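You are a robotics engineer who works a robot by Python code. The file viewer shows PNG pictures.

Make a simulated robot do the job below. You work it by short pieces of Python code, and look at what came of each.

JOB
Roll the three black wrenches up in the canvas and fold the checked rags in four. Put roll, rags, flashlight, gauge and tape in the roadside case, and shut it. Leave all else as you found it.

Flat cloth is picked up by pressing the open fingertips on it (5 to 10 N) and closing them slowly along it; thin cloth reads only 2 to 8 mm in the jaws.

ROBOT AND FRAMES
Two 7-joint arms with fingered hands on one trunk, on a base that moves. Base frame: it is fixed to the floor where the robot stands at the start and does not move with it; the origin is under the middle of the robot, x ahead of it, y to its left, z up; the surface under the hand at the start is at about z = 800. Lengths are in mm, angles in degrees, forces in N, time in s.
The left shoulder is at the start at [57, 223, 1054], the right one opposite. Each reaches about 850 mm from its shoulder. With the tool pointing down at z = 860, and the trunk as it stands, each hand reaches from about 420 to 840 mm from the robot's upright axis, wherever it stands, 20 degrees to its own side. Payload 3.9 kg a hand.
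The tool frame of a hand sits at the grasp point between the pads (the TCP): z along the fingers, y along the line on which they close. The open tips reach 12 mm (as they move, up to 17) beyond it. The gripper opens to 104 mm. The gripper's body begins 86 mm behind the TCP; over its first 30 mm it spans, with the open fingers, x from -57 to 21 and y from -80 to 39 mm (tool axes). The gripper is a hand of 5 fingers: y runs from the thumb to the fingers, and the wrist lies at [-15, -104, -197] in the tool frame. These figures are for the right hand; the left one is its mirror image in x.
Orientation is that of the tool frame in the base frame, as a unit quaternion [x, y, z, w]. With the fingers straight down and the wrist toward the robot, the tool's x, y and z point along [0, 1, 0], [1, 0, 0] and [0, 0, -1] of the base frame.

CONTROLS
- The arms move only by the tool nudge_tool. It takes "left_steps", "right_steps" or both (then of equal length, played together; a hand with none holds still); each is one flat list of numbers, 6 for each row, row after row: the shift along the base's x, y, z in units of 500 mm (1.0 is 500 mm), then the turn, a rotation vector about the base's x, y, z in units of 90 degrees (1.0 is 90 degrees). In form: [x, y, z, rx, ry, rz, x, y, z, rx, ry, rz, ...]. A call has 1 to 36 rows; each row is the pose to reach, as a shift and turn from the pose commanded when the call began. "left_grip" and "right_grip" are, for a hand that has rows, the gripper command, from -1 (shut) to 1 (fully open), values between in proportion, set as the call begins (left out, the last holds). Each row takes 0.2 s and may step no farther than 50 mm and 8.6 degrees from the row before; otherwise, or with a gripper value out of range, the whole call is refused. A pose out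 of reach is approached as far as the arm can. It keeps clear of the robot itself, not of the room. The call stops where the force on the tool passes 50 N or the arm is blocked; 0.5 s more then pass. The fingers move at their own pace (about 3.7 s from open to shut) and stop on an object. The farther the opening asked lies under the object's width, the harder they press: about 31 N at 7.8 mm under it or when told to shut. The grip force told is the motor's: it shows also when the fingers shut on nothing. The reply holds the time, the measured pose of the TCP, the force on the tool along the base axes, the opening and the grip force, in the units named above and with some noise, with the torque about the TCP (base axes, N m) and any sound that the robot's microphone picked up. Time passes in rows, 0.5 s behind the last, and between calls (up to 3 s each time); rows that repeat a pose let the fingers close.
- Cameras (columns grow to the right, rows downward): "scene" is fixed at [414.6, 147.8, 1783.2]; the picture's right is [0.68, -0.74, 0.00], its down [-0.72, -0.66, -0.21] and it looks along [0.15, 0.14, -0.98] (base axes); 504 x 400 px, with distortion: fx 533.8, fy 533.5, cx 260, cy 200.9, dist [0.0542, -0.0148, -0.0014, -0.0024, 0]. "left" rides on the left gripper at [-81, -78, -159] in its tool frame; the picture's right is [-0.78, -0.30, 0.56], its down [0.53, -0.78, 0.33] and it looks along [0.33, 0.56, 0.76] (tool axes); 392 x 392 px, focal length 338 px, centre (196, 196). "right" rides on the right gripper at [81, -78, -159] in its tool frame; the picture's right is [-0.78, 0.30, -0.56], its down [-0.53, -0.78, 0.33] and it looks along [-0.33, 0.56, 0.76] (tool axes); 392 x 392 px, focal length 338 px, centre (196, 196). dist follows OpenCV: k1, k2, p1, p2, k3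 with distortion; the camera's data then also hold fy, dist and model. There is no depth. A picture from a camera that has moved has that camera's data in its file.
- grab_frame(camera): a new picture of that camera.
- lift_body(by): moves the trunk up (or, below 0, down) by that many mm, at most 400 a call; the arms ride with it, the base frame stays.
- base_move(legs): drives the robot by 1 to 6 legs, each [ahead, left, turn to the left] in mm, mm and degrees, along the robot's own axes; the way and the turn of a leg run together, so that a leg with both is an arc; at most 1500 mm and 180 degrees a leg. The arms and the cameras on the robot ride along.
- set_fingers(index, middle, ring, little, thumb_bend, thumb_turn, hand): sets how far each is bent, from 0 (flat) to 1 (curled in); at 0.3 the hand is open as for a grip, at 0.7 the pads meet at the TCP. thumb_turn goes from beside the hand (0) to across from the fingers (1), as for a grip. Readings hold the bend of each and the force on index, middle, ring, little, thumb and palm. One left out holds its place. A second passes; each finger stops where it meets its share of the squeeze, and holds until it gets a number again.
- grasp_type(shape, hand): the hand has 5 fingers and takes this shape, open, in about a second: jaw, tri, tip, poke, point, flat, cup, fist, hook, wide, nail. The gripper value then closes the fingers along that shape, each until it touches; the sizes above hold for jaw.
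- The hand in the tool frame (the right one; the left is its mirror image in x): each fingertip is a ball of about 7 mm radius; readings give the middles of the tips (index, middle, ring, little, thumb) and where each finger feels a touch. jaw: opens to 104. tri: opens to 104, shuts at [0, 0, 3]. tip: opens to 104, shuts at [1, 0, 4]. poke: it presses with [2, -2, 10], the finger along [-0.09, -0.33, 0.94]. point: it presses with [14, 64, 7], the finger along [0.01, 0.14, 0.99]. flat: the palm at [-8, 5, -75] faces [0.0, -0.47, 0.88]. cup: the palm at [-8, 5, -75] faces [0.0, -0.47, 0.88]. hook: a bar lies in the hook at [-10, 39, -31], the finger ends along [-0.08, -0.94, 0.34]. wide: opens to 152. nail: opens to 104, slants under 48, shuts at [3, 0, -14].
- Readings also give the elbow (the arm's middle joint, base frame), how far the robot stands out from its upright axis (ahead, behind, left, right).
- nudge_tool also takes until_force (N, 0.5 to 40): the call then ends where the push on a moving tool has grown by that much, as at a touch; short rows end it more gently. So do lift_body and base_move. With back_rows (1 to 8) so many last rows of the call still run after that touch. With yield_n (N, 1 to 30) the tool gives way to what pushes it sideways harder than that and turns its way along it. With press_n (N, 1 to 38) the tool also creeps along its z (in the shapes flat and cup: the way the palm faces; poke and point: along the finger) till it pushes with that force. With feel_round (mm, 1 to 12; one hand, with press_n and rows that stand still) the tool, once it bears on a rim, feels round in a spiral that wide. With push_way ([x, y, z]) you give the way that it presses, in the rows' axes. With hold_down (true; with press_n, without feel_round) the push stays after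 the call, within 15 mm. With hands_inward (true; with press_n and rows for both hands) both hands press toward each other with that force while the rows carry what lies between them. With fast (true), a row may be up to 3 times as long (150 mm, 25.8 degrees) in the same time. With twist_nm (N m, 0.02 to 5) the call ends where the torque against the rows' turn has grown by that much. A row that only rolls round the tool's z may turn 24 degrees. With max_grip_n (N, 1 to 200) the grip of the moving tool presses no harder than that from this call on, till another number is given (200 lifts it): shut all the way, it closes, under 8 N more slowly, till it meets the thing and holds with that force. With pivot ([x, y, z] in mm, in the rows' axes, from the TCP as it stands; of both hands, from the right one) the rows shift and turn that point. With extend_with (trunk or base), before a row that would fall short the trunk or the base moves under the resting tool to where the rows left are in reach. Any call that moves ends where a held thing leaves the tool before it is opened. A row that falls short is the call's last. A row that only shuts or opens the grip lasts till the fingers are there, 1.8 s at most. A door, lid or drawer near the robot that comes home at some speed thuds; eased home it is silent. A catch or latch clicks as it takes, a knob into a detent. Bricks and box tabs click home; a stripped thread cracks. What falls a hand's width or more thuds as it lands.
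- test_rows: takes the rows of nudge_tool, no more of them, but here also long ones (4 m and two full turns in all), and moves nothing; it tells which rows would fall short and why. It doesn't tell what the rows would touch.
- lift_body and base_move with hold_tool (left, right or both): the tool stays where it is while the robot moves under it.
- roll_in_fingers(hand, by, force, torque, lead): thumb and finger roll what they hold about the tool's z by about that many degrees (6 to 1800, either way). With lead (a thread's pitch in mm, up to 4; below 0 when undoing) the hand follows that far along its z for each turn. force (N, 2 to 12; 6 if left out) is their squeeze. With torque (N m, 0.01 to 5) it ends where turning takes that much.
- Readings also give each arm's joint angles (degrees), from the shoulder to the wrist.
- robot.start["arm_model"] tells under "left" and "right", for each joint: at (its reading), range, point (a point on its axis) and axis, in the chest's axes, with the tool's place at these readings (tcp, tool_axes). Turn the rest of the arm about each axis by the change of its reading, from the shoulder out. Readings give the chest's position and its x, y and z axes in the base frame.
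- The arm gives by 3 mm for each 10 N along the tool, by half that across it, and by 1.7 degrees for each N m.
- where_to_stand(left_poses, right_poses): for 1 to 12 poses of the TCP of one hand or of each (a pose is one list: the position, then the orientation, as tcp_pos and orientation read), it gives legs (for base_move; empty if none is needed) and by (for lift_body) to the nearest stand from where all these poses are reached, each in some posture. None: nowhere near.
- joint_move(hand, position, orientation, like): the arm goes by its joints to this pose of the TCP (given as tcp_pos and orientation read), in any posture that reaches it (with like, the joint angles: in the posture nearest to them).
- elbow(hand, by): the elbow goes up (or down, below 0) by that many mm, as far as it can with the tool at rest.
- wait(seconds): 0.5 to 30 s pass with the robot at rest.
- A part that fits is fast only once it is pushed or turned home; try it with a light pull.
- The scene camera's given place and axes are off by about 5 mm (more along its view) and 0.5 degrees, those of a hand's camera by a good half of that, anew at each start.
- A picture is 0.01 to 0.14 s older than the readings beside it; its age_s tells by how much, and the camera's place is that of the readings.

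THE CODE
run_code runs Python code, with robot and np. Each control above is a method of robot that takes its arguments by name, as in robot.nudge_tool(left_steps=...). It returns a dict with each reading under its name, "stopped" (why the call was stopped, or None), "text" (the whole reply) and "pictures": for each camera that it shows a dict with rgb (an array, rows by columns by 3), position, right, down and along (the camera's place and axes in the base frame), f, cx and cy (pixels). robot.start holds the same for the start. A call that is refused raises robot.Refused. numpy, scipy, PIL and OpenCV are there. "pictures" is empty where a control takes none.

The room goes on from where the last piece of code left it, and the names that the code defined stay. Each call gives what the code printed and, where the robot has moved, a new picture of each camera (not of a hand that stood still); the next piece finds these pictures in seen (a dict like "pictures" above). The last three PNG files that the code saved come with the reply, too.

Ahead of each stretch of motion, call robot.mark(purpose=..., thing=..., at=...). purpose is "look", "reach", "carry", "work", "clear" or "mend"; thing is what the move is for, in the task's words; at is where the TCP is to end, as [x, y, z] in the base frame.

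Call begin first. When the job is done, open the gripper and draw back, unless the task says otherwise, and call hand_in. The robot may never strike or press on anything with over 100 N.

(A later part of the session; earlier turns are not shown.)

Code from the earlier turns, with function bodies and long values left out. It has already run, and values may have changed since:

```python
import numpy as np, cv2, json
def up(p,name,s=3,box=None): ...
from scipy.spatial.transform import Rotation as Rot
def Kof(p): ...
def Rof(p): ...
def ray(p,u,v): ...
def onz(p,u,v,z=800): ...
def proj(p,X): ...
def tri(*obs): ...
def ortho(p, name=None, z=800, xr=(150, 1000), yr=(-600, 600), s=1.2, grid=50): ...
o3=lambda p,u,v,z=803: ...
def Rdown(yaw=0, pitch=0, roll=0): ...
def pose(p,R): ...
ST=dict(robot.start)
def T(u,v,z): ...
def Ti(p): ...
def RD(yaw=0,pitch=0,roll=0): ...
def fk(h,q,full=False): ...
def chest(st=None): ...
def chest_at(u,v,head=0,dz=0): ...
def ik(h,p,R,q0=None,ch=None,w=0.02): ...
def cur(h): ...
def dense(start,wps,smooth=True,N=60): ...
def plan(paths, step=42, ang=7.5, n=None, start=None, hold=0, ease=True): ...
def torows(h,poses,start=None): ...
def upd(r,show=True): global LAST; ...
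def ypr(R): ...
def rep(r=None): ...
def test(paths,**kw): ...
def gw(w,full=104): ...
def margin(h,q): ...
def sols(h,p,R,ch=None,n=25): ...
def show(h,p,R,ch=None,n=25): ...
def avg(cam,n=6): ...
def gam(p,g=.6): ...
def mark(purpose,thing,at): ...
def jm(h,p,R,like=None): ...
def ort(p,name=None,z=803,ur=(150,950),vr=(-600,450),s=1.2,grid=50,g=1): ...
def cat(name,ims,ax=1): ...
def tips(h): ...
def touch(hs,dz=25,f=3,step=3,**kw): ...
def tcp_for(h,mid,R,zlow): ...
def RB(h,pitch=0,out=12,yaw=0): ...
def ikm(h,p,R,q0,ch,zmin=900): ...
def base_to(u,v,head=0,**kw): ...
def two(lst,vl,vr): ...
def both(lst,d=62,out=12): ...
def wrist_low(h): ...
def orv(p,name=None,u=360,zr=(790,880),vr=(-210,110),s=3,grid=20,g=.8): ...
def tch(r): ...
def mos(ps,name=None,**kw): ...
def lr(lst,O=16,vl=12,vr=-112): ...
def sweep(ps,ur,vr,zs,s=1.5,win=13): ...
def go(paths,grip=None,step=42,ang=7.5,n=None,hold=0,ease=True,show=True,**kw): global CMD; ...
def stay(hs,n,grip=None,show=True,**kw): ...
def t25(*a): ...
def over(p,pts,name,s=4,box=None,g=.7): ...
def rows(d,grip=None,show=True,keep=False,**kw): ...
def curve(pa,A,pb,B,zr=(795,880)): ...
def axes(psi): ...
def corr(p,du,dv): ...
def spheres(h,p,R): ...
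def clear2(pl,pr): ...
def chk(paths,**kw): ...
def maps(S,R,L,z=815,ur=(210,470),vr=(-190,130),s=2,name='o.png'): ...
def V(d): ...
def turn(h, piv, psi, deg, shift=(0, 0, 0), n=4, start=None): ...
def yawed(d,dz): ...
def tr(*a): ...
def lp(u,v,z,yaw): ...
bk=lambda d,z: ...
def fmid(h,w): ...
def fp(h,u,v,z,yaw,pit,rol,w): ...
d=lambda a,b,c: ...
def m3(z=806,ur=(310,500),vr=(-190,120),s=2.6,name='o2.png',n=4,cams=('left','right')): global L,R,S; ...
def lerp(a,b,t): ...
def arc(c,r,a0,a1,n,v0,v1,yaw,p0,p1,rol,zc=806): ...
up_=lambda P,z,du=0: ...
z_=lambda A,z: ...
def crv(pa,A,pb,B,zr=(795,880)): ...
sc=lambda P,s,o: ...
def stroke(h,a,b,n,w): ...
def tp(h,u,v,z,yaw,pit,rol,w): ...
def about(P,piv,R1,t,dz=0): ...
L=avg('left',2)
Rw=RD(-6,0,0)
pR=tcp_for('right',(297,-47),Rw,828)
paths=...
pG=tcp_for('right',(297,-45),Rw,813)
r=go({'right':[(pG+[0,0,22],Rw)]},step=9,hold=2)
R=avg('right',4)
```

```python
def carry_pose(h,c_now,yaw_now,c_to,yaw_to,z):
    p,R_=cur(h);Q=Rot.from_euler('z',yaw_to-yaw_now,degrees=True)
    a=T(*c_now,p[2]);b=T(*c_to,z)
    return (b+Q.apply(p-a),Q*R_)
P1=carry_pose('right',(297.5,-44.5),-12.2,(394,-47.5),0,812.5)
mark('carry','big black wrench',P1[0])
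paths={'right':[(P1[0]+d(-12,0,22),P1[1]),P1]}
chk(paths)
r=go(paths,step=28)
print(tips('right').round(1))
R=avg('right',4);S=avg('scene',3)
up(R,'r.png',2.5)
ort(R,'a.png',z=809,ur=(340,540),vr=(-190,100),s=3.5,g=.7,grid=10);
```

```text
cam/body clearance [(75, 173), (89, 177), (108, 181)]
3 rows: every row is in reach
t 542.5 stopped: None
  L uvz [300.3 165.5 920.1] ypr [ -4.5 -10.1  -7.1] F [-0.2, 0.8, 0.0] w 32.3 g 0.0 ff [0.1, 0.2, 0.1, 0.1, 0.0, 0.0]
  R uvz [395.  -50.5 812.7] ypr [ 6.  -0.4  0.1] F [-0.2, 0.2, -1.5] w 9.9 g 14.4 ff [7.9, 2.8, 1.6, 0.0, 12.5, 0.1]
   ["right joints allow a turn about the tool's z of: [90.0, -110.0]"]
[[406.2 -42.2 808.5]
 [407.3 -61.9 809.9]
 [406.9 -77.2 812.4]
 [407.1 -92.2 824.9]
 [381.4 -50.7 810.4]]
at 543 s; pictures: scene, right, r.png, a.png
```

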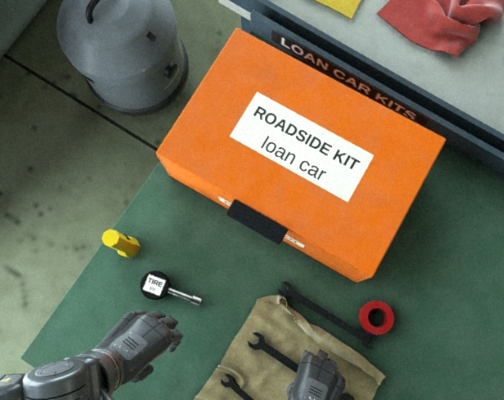

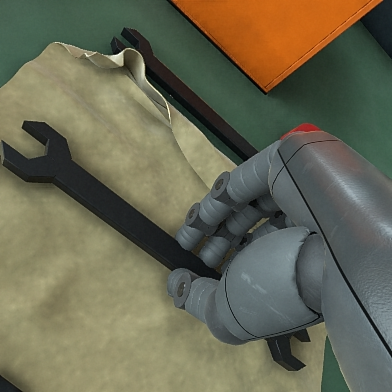

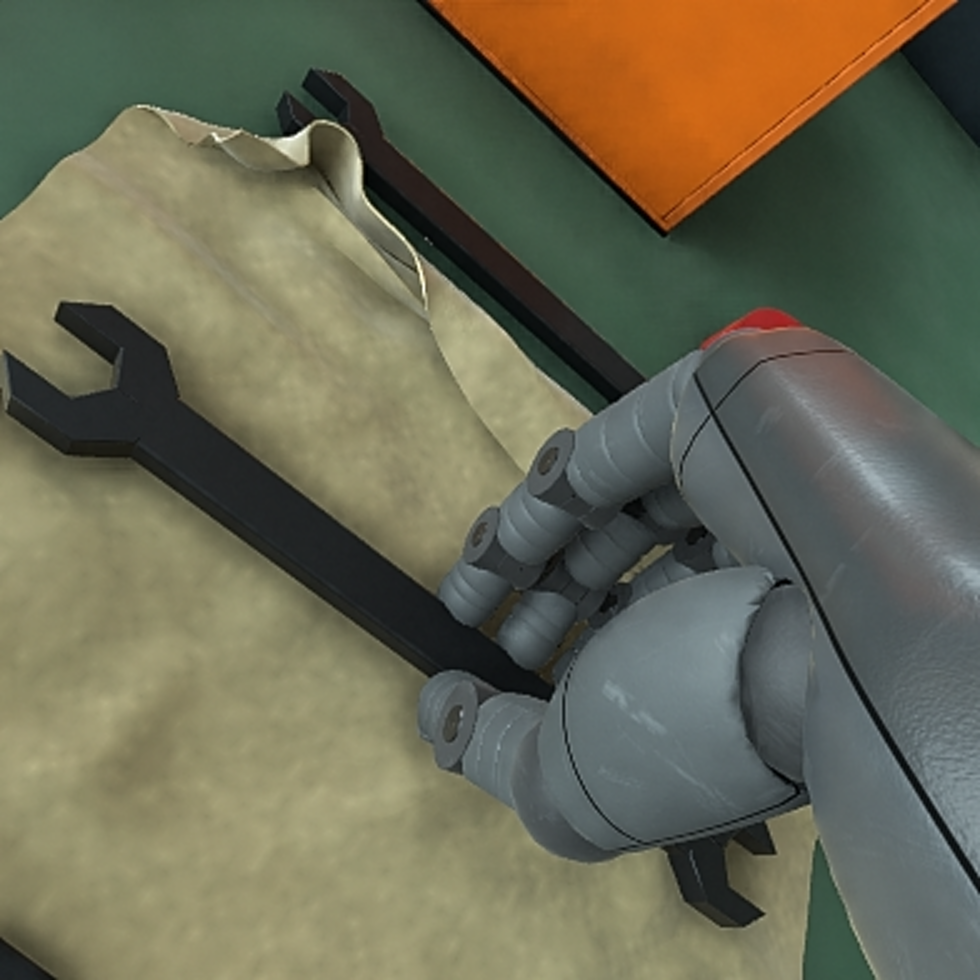

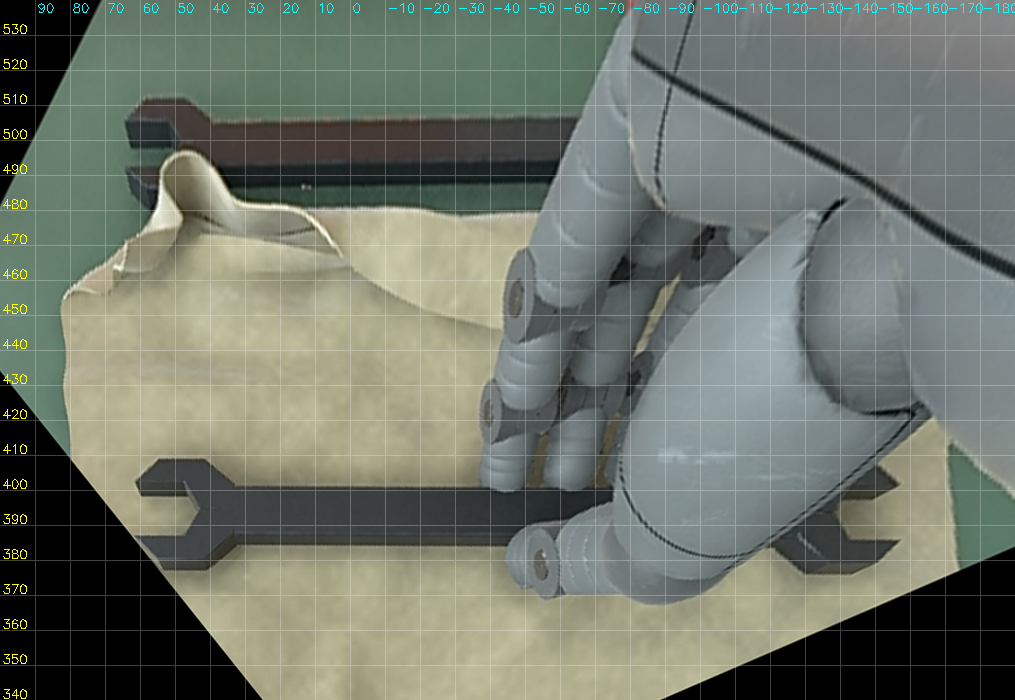

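```python
p,R_=cur('right')
mark('clear','big black wrench',p+[0,0,25])
r=rows({'right':[(p+[0,0,z],R_) for z in (0,0,1,6)]},grip={'right':gw(25)})
Rw=RD(1,3,0)
pA=tcp_for('right',(503,-30),Rw,815)
mark('reach','dropped black wrench',pA)
paths={'right':[(p+d(6,2,28),R_),(pA+d(-25,0,24),Rw),(pA,Rw)]}
chk(paths)
r=go(paths,step=30)
print(tips('right').round(1))
R=avg('right',4);S=avg('scene',3)
up(R,'r.png',2.5);up(S,'s.png',4,(220,220,440,400))
ort(R,'a.png',z=806,ur=(440,590),vr=(-150,100),s=4,g=.7,grid=10);
```

```text
t 544.7 stopped: None
  L uvz [300.4 165.4 919.9] ypr [ -4.5 -10.1  -7.1] F [-0.1, 0.7, -0.1] w 32.3 g 0.1 ff [0.0, 0.0, 0.0, 0.1, 0.0, 0.0]
  R uvz [394.7 -51.  818.4] ypr [ 6.  -0.3  0. ] F [0.0, 0.1, 0.3] w 25.4 g 0.1 ff [0.0, 0.0, 0.1, 0.1, 0.0, 0.0]
   ["right joints allow a turn about the tool's z of: [90.0, -110.0]"]
cam/body clearance [(97, 180), (95, 169), (89, 163), (95, 162), (99, 162)]
5 rows: every row is in reach
t 546.3 stopped: None
  L uvz [300.3 165.4 920.2] ypr [ -4.5 -10.1  -7.1] F [-0.3, 0.8, 0.1] w 32.3 g 0.0 ff [0.1, 0.1, 0.0, 0.1, 0.0, 0.1]
  R uvz [504.3 -32.3 818.4] ypr [1.1 3.  0.1] F [0.0, -0.1, 0.4] w 25.4 g 0.1 ff [0.0, 0.0, 0.0, 0.1, 0.0, 0.2]
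   ["right joints allow a turn about the tool's z of: [40.0, -60.0]"]
[[523.3 -25.6 815.1]
 [524.7 -43.4 815.1]
 [524.5 -58.8 819.1]
 [526.6 -74.7 831.3]
 [483.3 -32.7 815.4]]
at 546 s; pictures: scene, right, r.png, s.png, a.png
```

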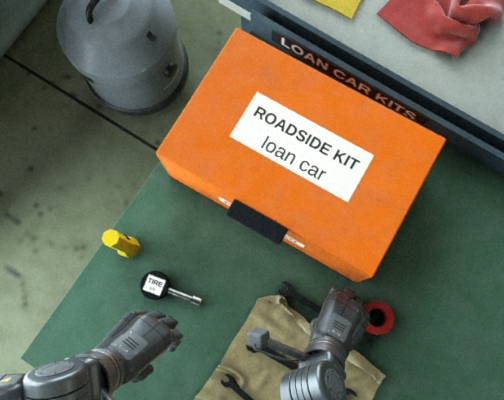

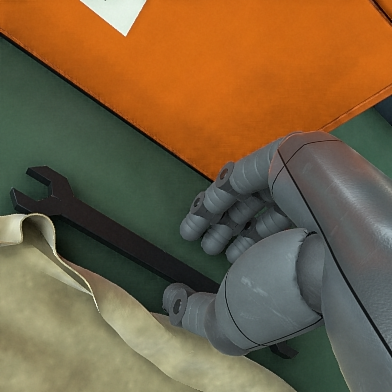

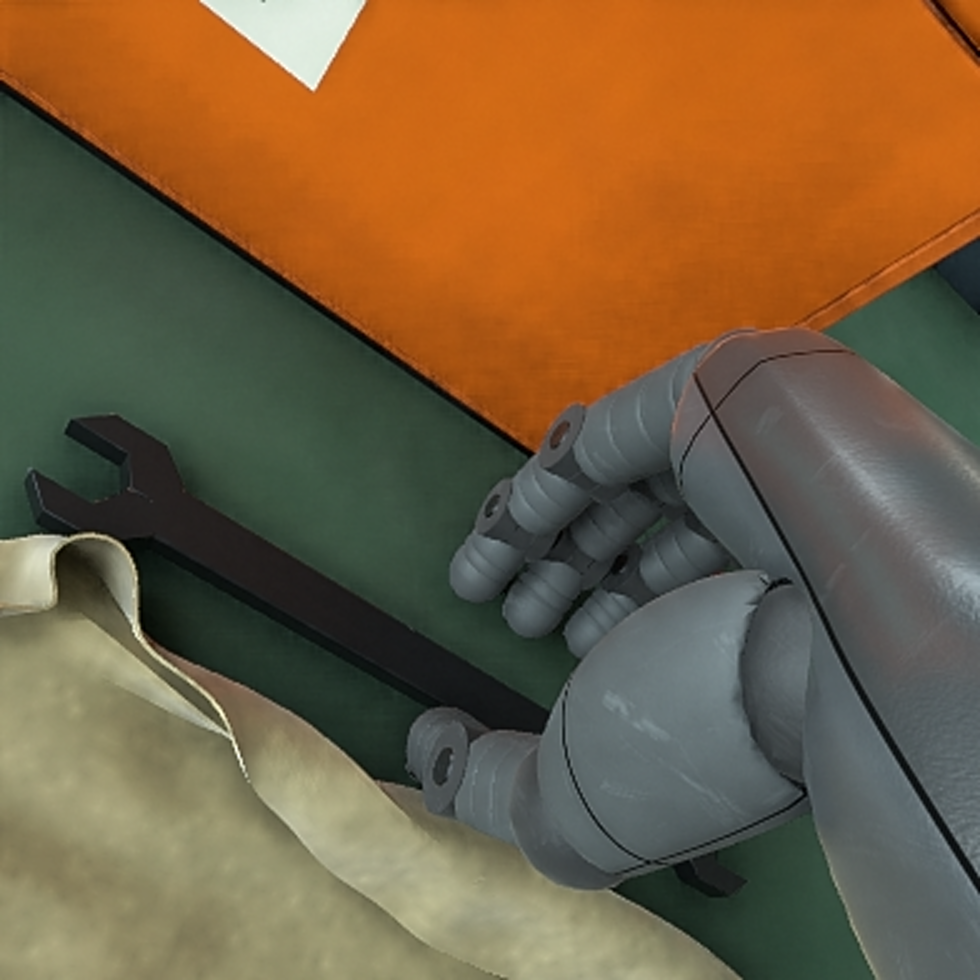

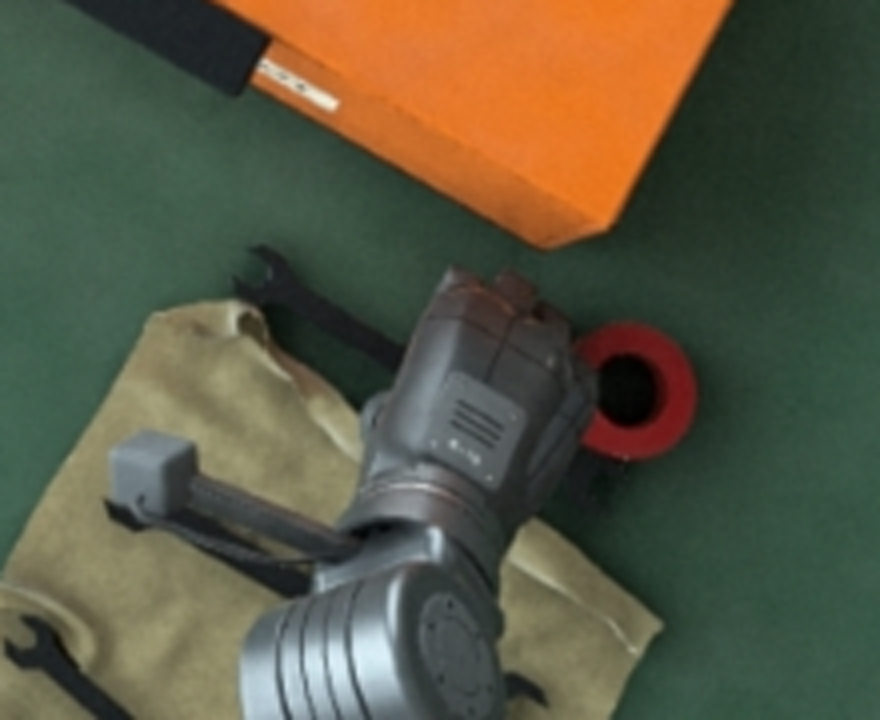

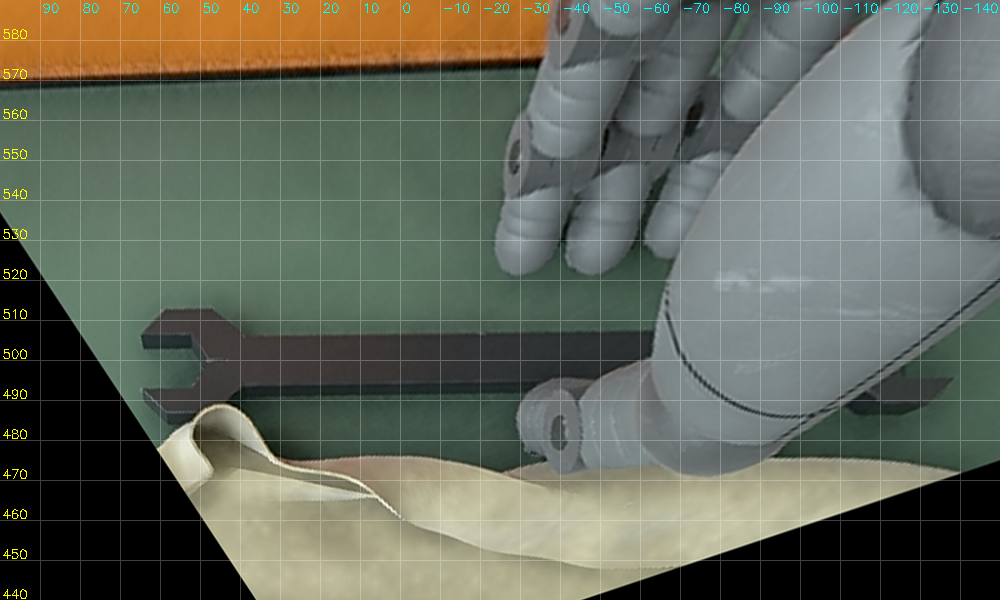

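```python
pG=tcp_for('right',(501,-32),Rw,807.6)
mark('reach','dropped black wrench',pG)
r=go({'right':[(pG,Rw)]},n=2)
r=stay('right',4,-1,max_grip_n=14,press_n=2);tch(r)
print(tips('right').round(1))
p,R_=cur('right')
mark('carry','dropped black wrench',T(394,-46,819))
r=rows({'right':[(p+d(-a,0,z),R_) for a,z in ((1,6),(3,14),(6,24),(10,36),(12,42))]})
R=avg('right',4);S=avg('scene',3)
up(R,'r.png',2.5)
ort(R,'a.png',z=848,ur=(440,540),vr=(-150,100),s=4,g=.7,grid=10);
```

```text
t 547.2 stopped: None
  L uvz [300.  165.5 920.1] ypr [ -4.5 -10.1  -7.1] F [-0.5, 1.0, -0.1] w 32.3 g 0.2 ff [0.0, 0.0, 0.1, 0.1, 0.0, 0.1]
  R uvz [502.2 -35.  813. ] ypr [1.  3.2 0.3] F [-0.3, 0.2, 4.1] w 25.6 g 0.0 ff [0.0, 0.1, 0.0, 0.1, 3.8, 0.1]
   ["right joints allow a turn about the tool's z of: [40.0, -60.0]"]
t 549.7 stopped: None
  L uvz [300.7 165.1 919.8] ypr [ -4.5 -10.1  -7.1] F [-0.3, 1.0, 0.0] w 32.3 g 0.1 ff [0.0, 0.0, 0.0, 0.0, 0.0, 0.0]
  R uvz [501.2 -35.7 816.3] ypr [1.1 3.2 0.1] F [-0.3, 0.2, 2.0] w 6.3 g 13.1 ff [2.6, 3.9, 0.1, 0.1, 5.2, 0.1]
   ["right joints allow a turn about the tool's z of: [40.0, -60.0]"]
['right_touch: [[9.0, 5.0, 8.9], [-13.6, 4.7, 9.2], -, -, [-4.5, -6.2, 9.6]]']
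[[508.  -29.  813.5]
 [509.4 -47.  814.2]
 [505.4 -62.6 816.4]
 [508.4 -77.3 829.6]
 [495.3 -35.3 814.4]]
t 551.2 stopped: None
  L uvz [300.7 165.2 919.9] ypr [ -4.5 -10.1  -7.1] F [-0.6, 1.0, 0.0] w 32.3 g 0.1 ff [0.1, 0.0, 0.1, 0.0, 0.1, 0.1]
  R uvz [489.4 -35.6 857.5] ypr [1.  3.1 0. ] F [0.4, -0.1, -1.6] w 5.2 g 14.1 ff [3.7, 3.7, 0.0, 0.0, 7.4, 0.0]
   ["right joints allow a turn about the tool's z of: [40.0, -70.0]"]
at 551 s; pictures: scene, right, r.png, a.png
```

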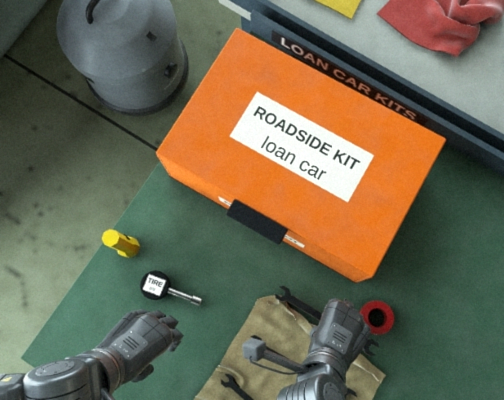

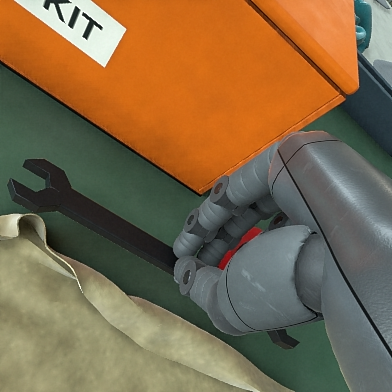

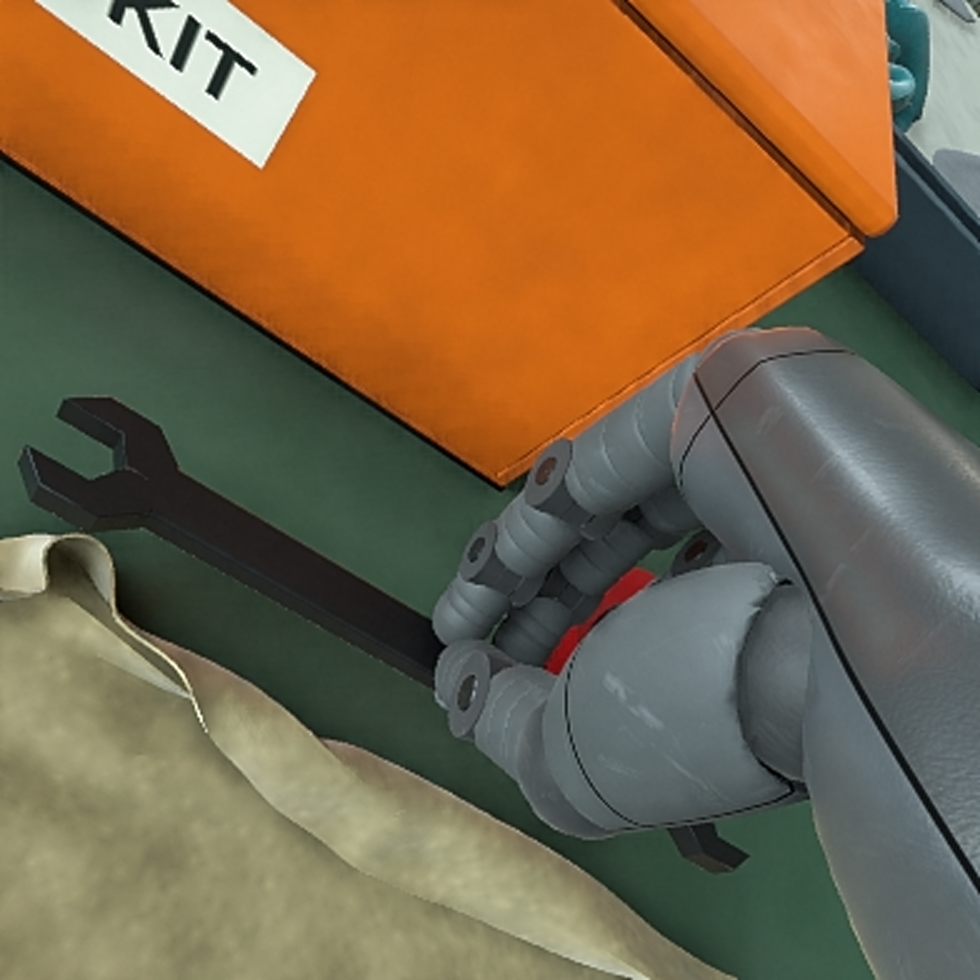

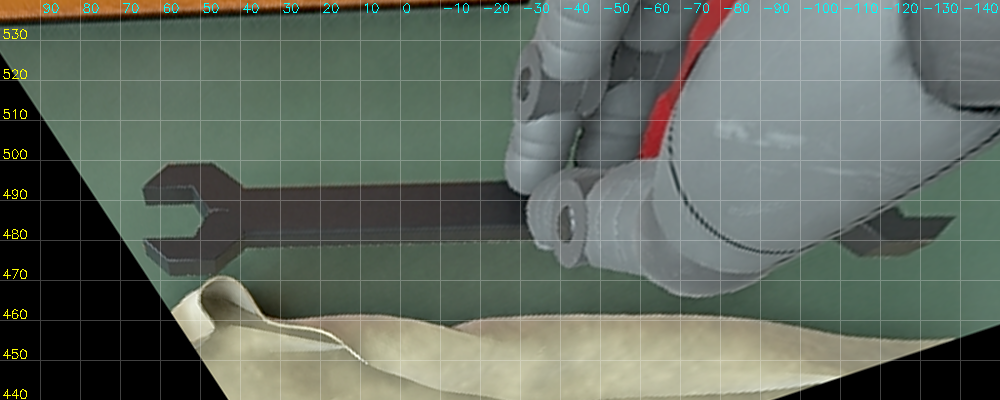

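```python
P1=carry_pose('right',(489,-36.5),1.9,(394,-47.5),0,826)
mark('carry','dropped black wrench',P1[0])
paths={'right':[(P1[0]+d(30,4,24),P1[1]),(P1[0]+d(2,0,9),P1[1]),P1]}
r=go(paths,step=18)
print(tips('right').round(1))
R=avg('right',4);S=avg('scene',3)
up(R,'r.png',2.5)
ort(R,'a.png',z=815,ur=(340,450),vr=(-190,100),s=3.5,g=.7,grid=10);
```

```text
t 553.2 stopped: None
  L uvz [300.8 165.2 919.8] ypr [ -4.5 -10.1  -7.1] F [-0.6, 0.7, -0.1] w 32.3 g 0.1 ff [0.0, 0.1, 0.0, 0.1, 0.0, 0.1]
  R uvz [394.4 -46.7 826.3] ypr [-0.8  3.2 -0.2] F [0.0, -0.1, -1.2] w 5.0 g 14.0 ff [3.8, 3.6, 0.1, 0.0, 7.3, 0.0]
   ["right joints allow a turn about the tool's z of: [90.0, -120.0]"]
[[401.5 -40.3 823.5]
 [404.1 -58.1 823.3]
 [397.1 -73.6 827. ]
 [400.2 -88.4 839.8]
 [390.2 -45.6 824.5]]
at 553 s; pictures: scene, right, r.png, a.png
```

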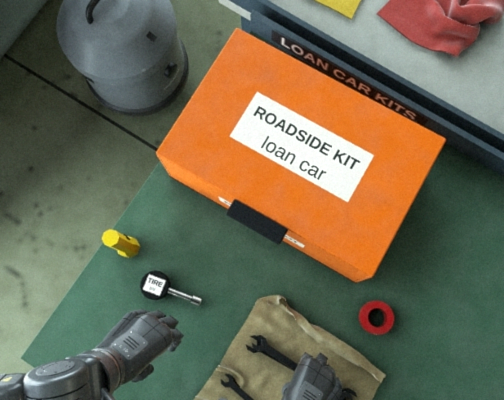

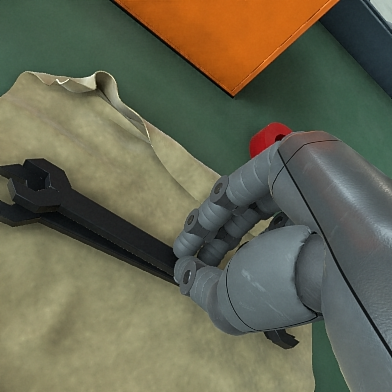

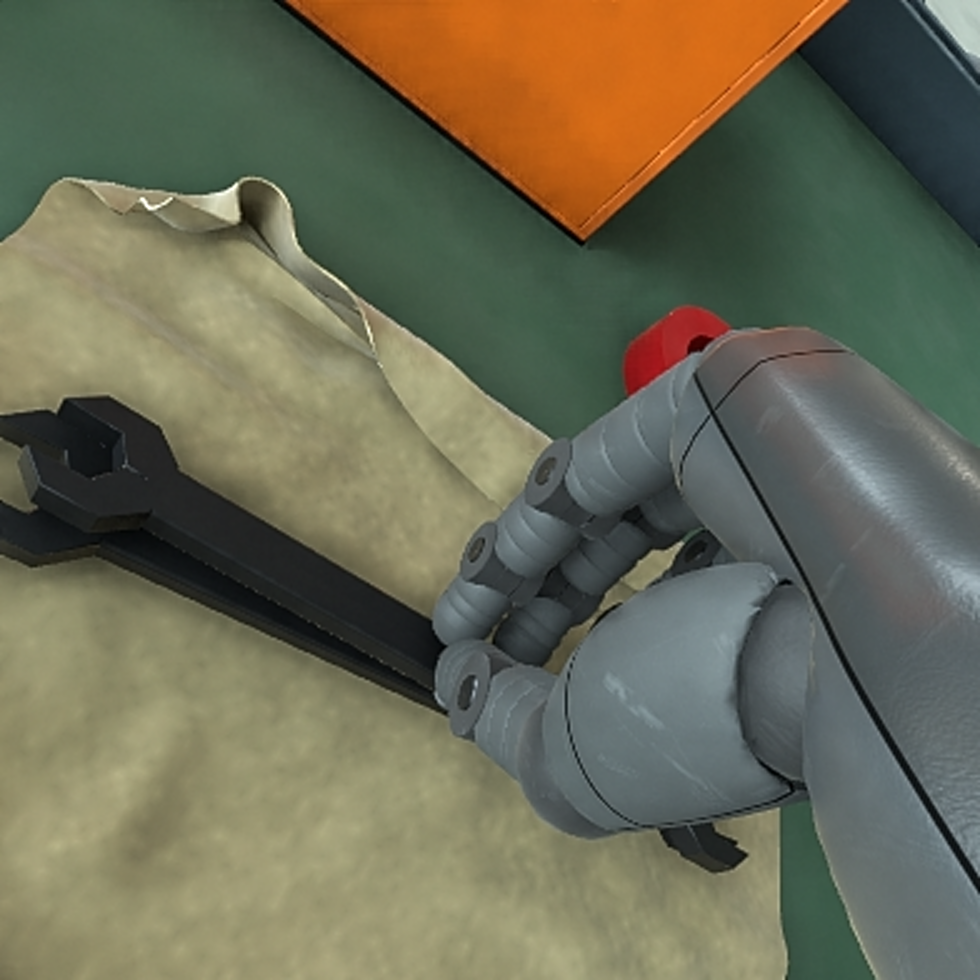

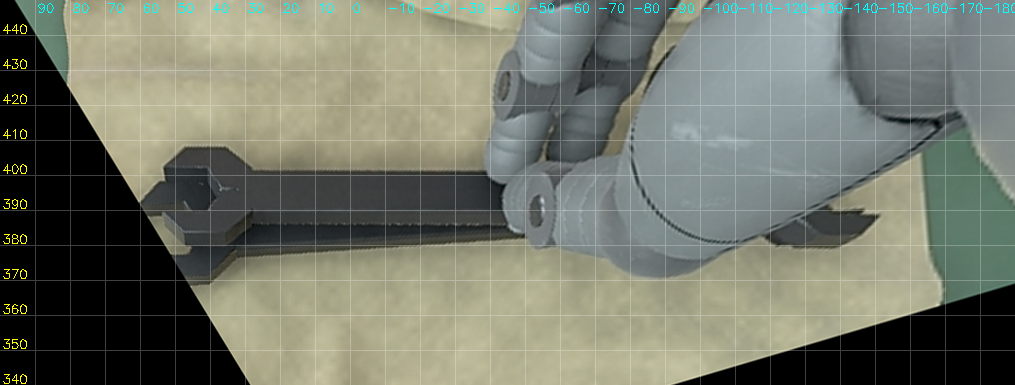

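```python
cat('a.png',[ort(R,None,z=808.5,ur=(350,440),vr=(-190,100),s=4,g=.5,grid=10),ort(R,None,z=802.5,ur=(350,440),vr=(-190,100),s=4,g=.5,grid=10),ort(corr(S,5,-8),None,z=808.5,ur=(280,440),vr=(-190,100),s=4,g=.6,grid=10)],0)
```

```text
at 553 s; pictures: a.png
```

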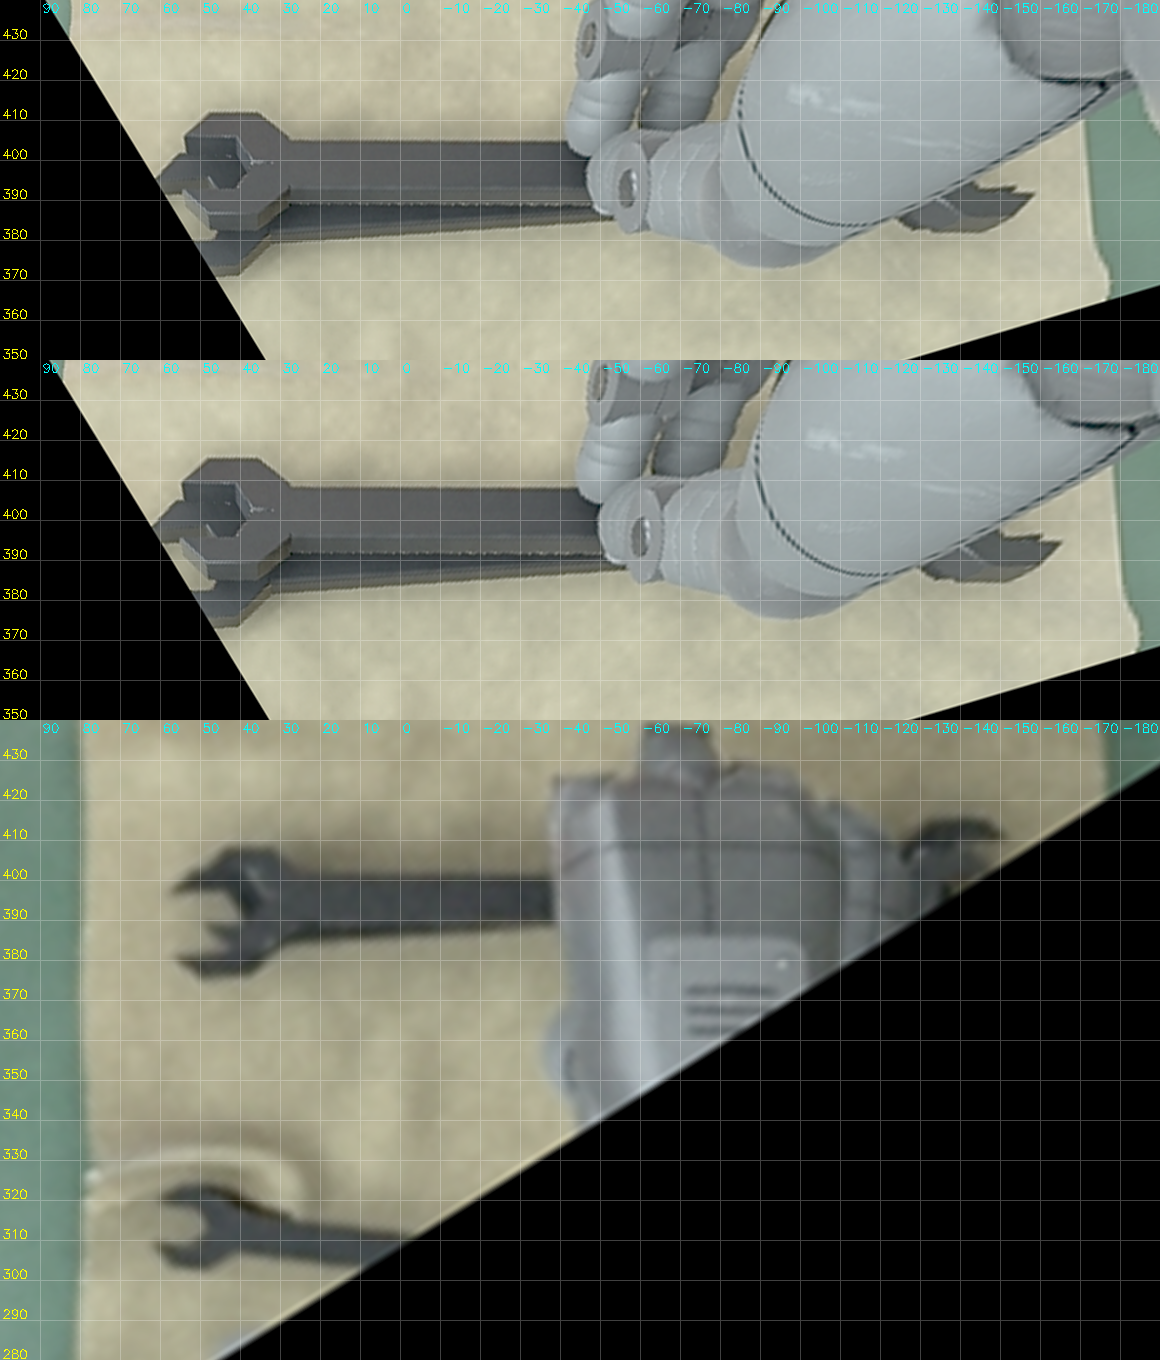

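```python
P2=carry_pose('right',(395,-47.5),0,(395,-47.5),3,825)
mark('carry','dropped black wrench',P2[0])
r=rows({'right':[P2]},show=False)
p,R_=P2
mark('clear','dropped black wrench',p+[0,0,25])
r=rows({'right':[(p+[0,0,z],R_) for z in (0,0,2,8)]},grip={'right':gw(23)},keep=True)
Rw=RD(-3.5,1,0)
pA=tcp_for('right',(305,-24),Rw,822)
mark('reach','small black wrench',pA)
paths={'right':[(p+d(-12,4,30),R_),(pA+d(14,0,26),Rw),(pA,Rw)]}
chk(paths)
r=go(paths,step=32)
print(tips('right').round(1))
R=avg('right',4);S=avg('scene',3)
up(R,'r.png',2.5)
cat('a.png',[ort(R,None,z=815,ur=(360,440),vr=(-170,90),s=4,g=.6,grid=10),ort(R,None,z=808.5,ur=(260,350),vr=(-170,90),s=4,g=.6,grid=10)],0)
```

```text
t 555.8 stopped: None
  L uvz [300.6 165.1 919.9] ypr [ -4.5 -10.1  -7.1] F [-0.6, 0.8, -0.1] w 32.3 g 0.1 ff [0.0, 0.1, 0.0, 0.1, 0.0, 0.1]
  R uvz [394.2 -46.2 832.8] ypr [ 1.6  3.2 -0.2] F [0.2, -0.2, 0.0] w 21.4 g 0.0 ff [0.0, 0.0, 0.0, 0.0, 0.1, 0.0]
   ["right joints allow a turn about the tool's z of: [90.0, -120.0]"]
cam/body clearance [(66, 164), (52, 155), (75, 156)]
3 rows: every row is in reach
t 557.4 stopped: None
  L uvz [300.8 165.1 919.8] ypr [ -4.5 -10.1  -7.1] F [-0.6, 0.7, -0.2] w 32.3 g 0.0 ff [0.0, 0.1, 0.1, 0.0, 0.1, 0.0]
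  R uvz [305.8 -27.3 825.8] ypr [-2.9  1.1  0. ] F [0.0, -0.1, 0.4] w 21.4 g 0.1 ff [0.0, 0.1, 0.0, 0.0, 0.0, 0.0]
   ["right joints allow a turn about the tool's z of: [110.0, -220.0]"]
[[323.8 -22.3 822.5]
 [324.8 -39.1 822.7]
 [323.2 -55.4 825.9]
 [324.9 -70.  838.5]
 [286.7 -26.4 822.2]]
at 557 s; pictures: scene, right, r.png, a.png
```

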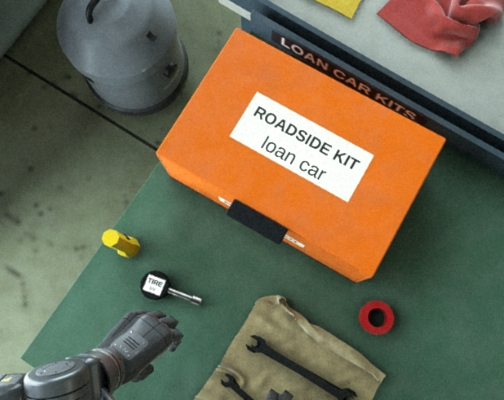

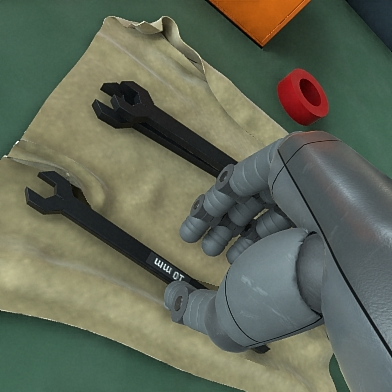

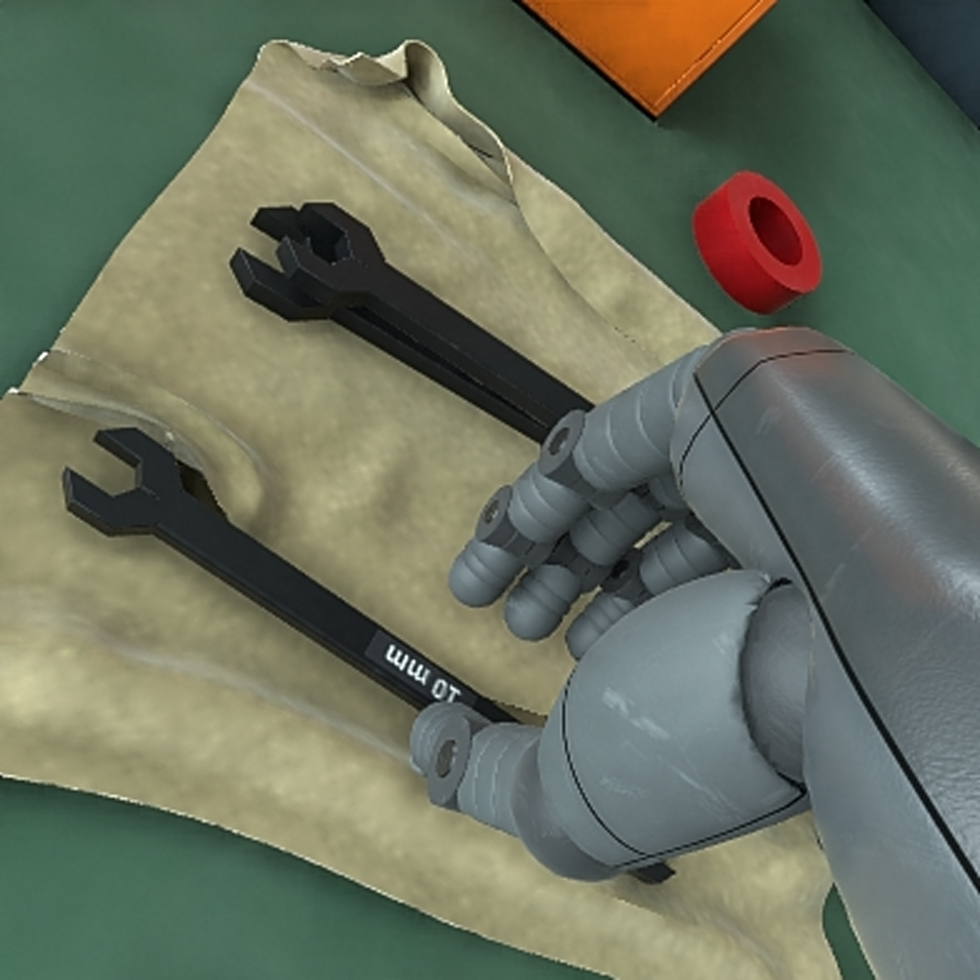

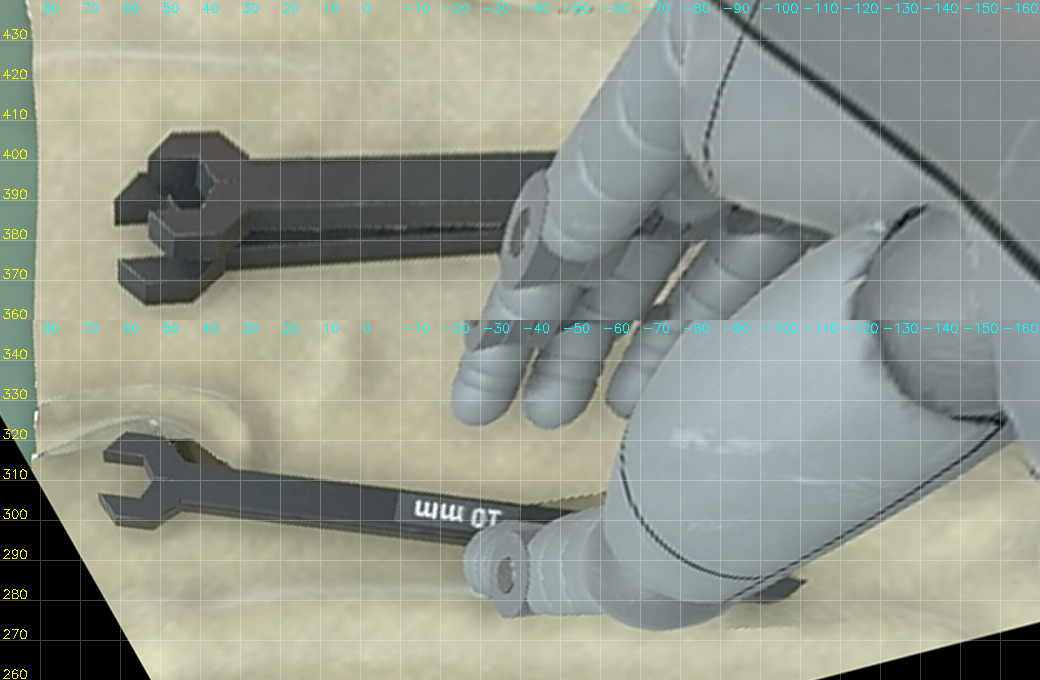

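```python
Rw=RD(-7,1,0)
pG=tcp_for('right',(301,-22),Rw,809.8)
mark('reach','small black wrench',pG)
r=go({'right':[(pG+[0,0,6],Rw),(pG,Rw)]},n=2)
print(tips('right').round(1))
r=stay('right',4,-1,max_grip_n=12);tch(r)
print(tips('right').round(1))
p,R_=cur('right')
mark('carry','small black wrench',T(394,-46,826))
r=rows({'right':[(p+d(-a,0,z),R_) for a,z in ((0,4),(0,10),(0,18))]})
R=avg('right',4);S=avg('scene',3)
up(R,'r.png',2.5)
ort(R,'a.png',z=826,ur=(260,350),vr=(-170,90),s=4,g=.6,grid=10);
```

```text
t 558.1 stopped: None
  L uvz [300.8 165.2 919.8] ypr [ -4.4 -10.   -7.1] F [-0.5, 0.8, -0.2] w 32.3 g 0.1 ff [0.0, 0.0, 0.0, 0.0, 0.0, 0.0]
  R uvz [301.1 -25.  813. ] ypr [-7.1  0.9 -0.1] F [0.0, 0.0, 0.5] w 21.4 g 0.1 ff [0.0, 0.0, 0.0, 0.0, 0.0, 0.1]
   ["right joints allow a turn about the tool's z of: [110.0, -220.0]"]
[[319.3 -21.4 809.7]
 [319.2 -38.2 809.8]
 [316.4 -54.3 813.1]
 [317.  -68.9 825.7]
 [282.1 -22.8 809.5]]
t 560.2 stopped: None
  L uvz [300.4 165.1 919.9] ypr [ -4.5 -10.1  -7.1] F [-0.3, 0.6, -0.2] w 32.3 g 0.0 ff [0.0, 0.1, 0.0, 0.0, 0.0, 0.1]
  R uvz [301.3 -24.5 816.4] ypr [-6.9  1.1  0.1] F [-1.0, 0.2, 6.5] w 1.5 g 11.8 ff [6.4, 4.0, 0.0, 0.0, 7.8, 0.0]
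   ["right joints allow a turn about the tool's z of: [110.0, -220.0]"]
['right_touch: [[5.8, 1.8, 6.5], [-11.8, 3.8, 10.1], -, -, [-2.0, -4.7, 7.5]]']
[[306.3 -18.5 813.1]
 [307.5 -36.4 813.3]
 [300.3 -52.8 816.3]
 [299.3 -66.9 829.2]
 [296.5 -24.  814.3]]
t 561.2 stopped: None
  L uvz [300.6 165.1 920.2] ypr [ -4.5 -10.1  -7.1] F [-0.4, 0.9, -0.3] w 32.3 g 0.1 ff [0.1, 0.0, 0.1, 0.0, 0.1, 0.1]
  R uvz [301.3 -24.8 834.8] ypr [-7.  1. -0.] F [-0.1, -0.3, -0.9] w 0.2 g 11.9 ff [0.1, 2.8, 0.3, 0.1, 0.0, 0.0]
   ["right joints allow a turn about the tool's z of: [110.0, -220.0]"]
at 561 s; pictures: scene, right, r.png, a.png
```

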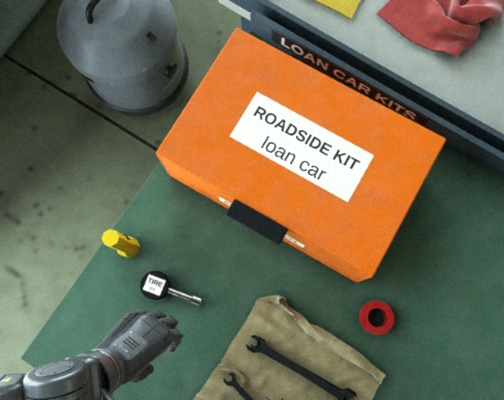

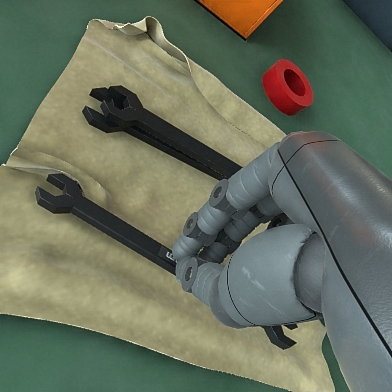

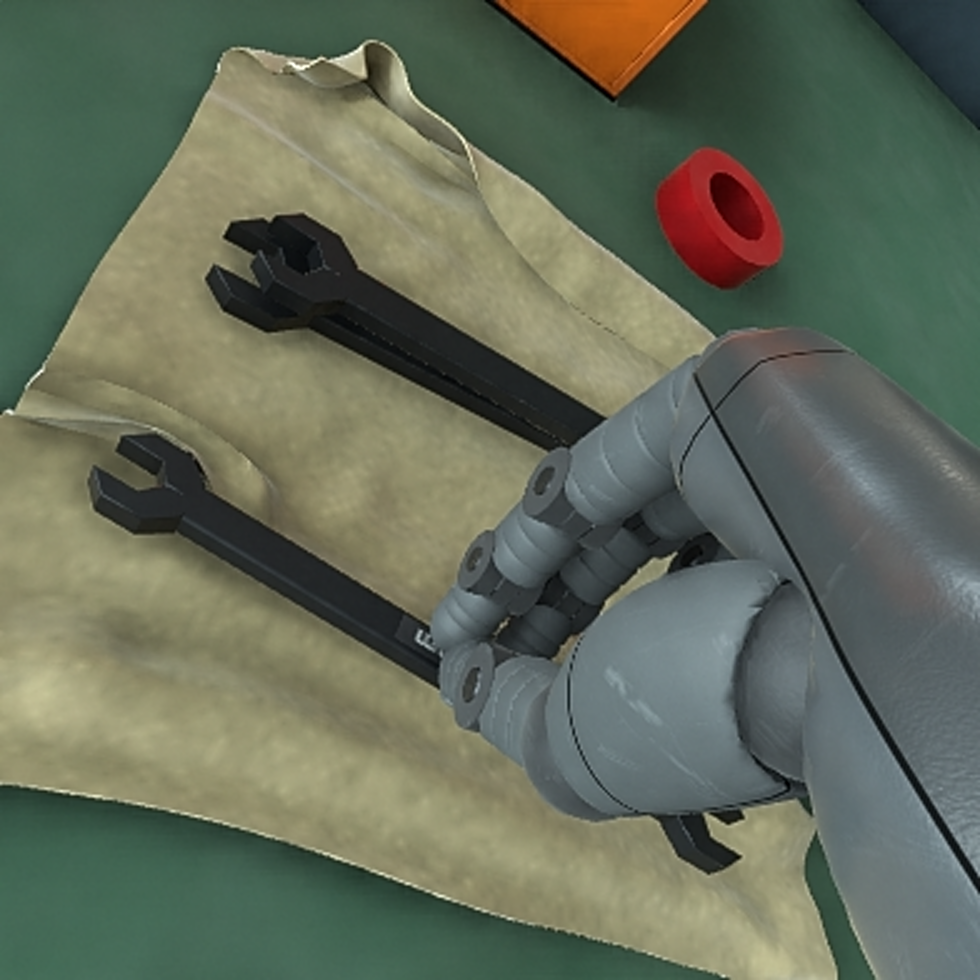

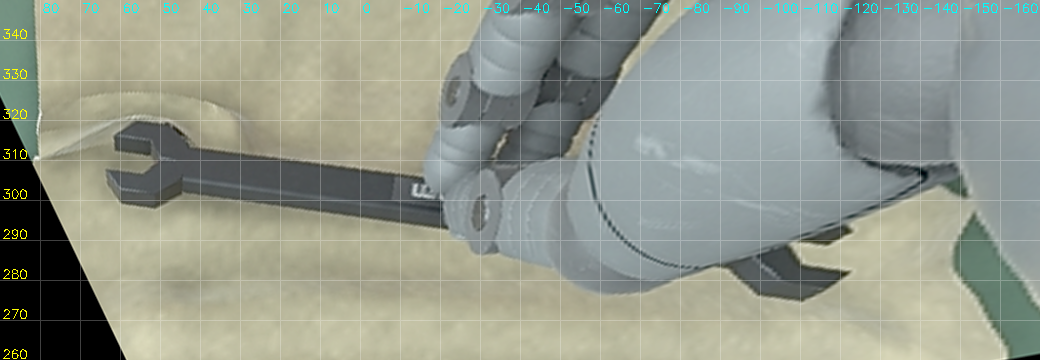

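```python
R=avg('right',8)
up(gam(R,.6),'r.png',8,(140,220,260,320))
up(gam(R,.6),'r2.png',8,(230,290,350,392))
print(tips('right').round(1)); tch(LAST)
print(LAST['text'])
```

```text
[[306.7 -19.8 831.9]
 [306.8 -36.4 831.1]
 [298.6 -52.5 834.9]
 [299.3 -67.1 847.7]
 [297.9 -23.9 832.9]]
['right_touch: [-, [-7.6, 4.1, 11.3], [-31.5, -0.8, 6.9], -, -]']
time: 561.2
left_tcp_pos: [266.2, 216.2, 920.2]
left_orientation: [0.67, 0.734, -0.106, -0.013]
left_ft_force: [-0.4, 0.9, -0.3]
left_wrist_torque: [-0.15, -0.07, -0.03]
left_width: 32.3
left_gripper_force: 0.1
left_shape: jaw
left_bend: [0.58, 0.59, 0.58, 0.59, 0.58, 1.0]
left_finger forces: [0.1, 0.0, 0.1, 0.0, 0.1, 0.1]
left_fingertips: [[-6.6, 23.9, 4.7], [11.0, 22.2, 4.0], [28.2, 23.2, 0.1], [42.8, 24.3, -11.6], [0.6, -23.4, 3.5]]
left_joint angles: [123.0, 56.1, -107.2, 109.4, 87.0, -65.6, 52.2]
left_elbow: [-49.0, 431.0, 1134.0]
right_tcp_pos: [300.9, 29.5, 834.8]
right_orientation: [0.686, 0.727, 0.006, 0.006]
right_ft_force: [-0.1, -0.3, -0.9]
right_wrist_torque: [0.03, 0.01, 0.0]
right_width: 0.2
right_gripper_force: 11.9
right_shape: jaw
right_bend: [0.71, 0.7, 0.72, 0.71, 0.72, 1.0]
right_finger forces: [0.1, 2.8, 0.3, 0.1, 0.0, 0.0]
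right_fingertips: [[5.6, 4.7, 3.0], [-10.9, 6.8, 3.8], [-27.8, 0.7, -0.1], [-42.3, 3.4, -12.8], [0.5, -3.5, 1.8]]
right_touch: [-, [-7.6, 4.1, 11.3], [-31.5, -0.8, 6.9], -, -]
right_joint angles: [107.9, 11.6, -104.6, 102.5, 57.7, -82.4, 103.5]
right_elbow: [220.0, -286.0, 1104.0]
right joints allow a turn about the tool's z of: [110.0, -220.0]
trunk travel left (down, up): [-182.0, 210.0]
robot x, y, heading: [-194.0, -86.0, 10.0]
stands out: [580.0, 420.0, 560.0, 330.0]
chest position: [-181.4, -83.0, 1064.5]
chest axes: [[0.9719, 0.1745, -0.1581], [-0.1769, 0.9842, -0.0014], [0.1553, 0.0294, 0.9874]]
at 561 s; pictures: r.png, r2.png
```

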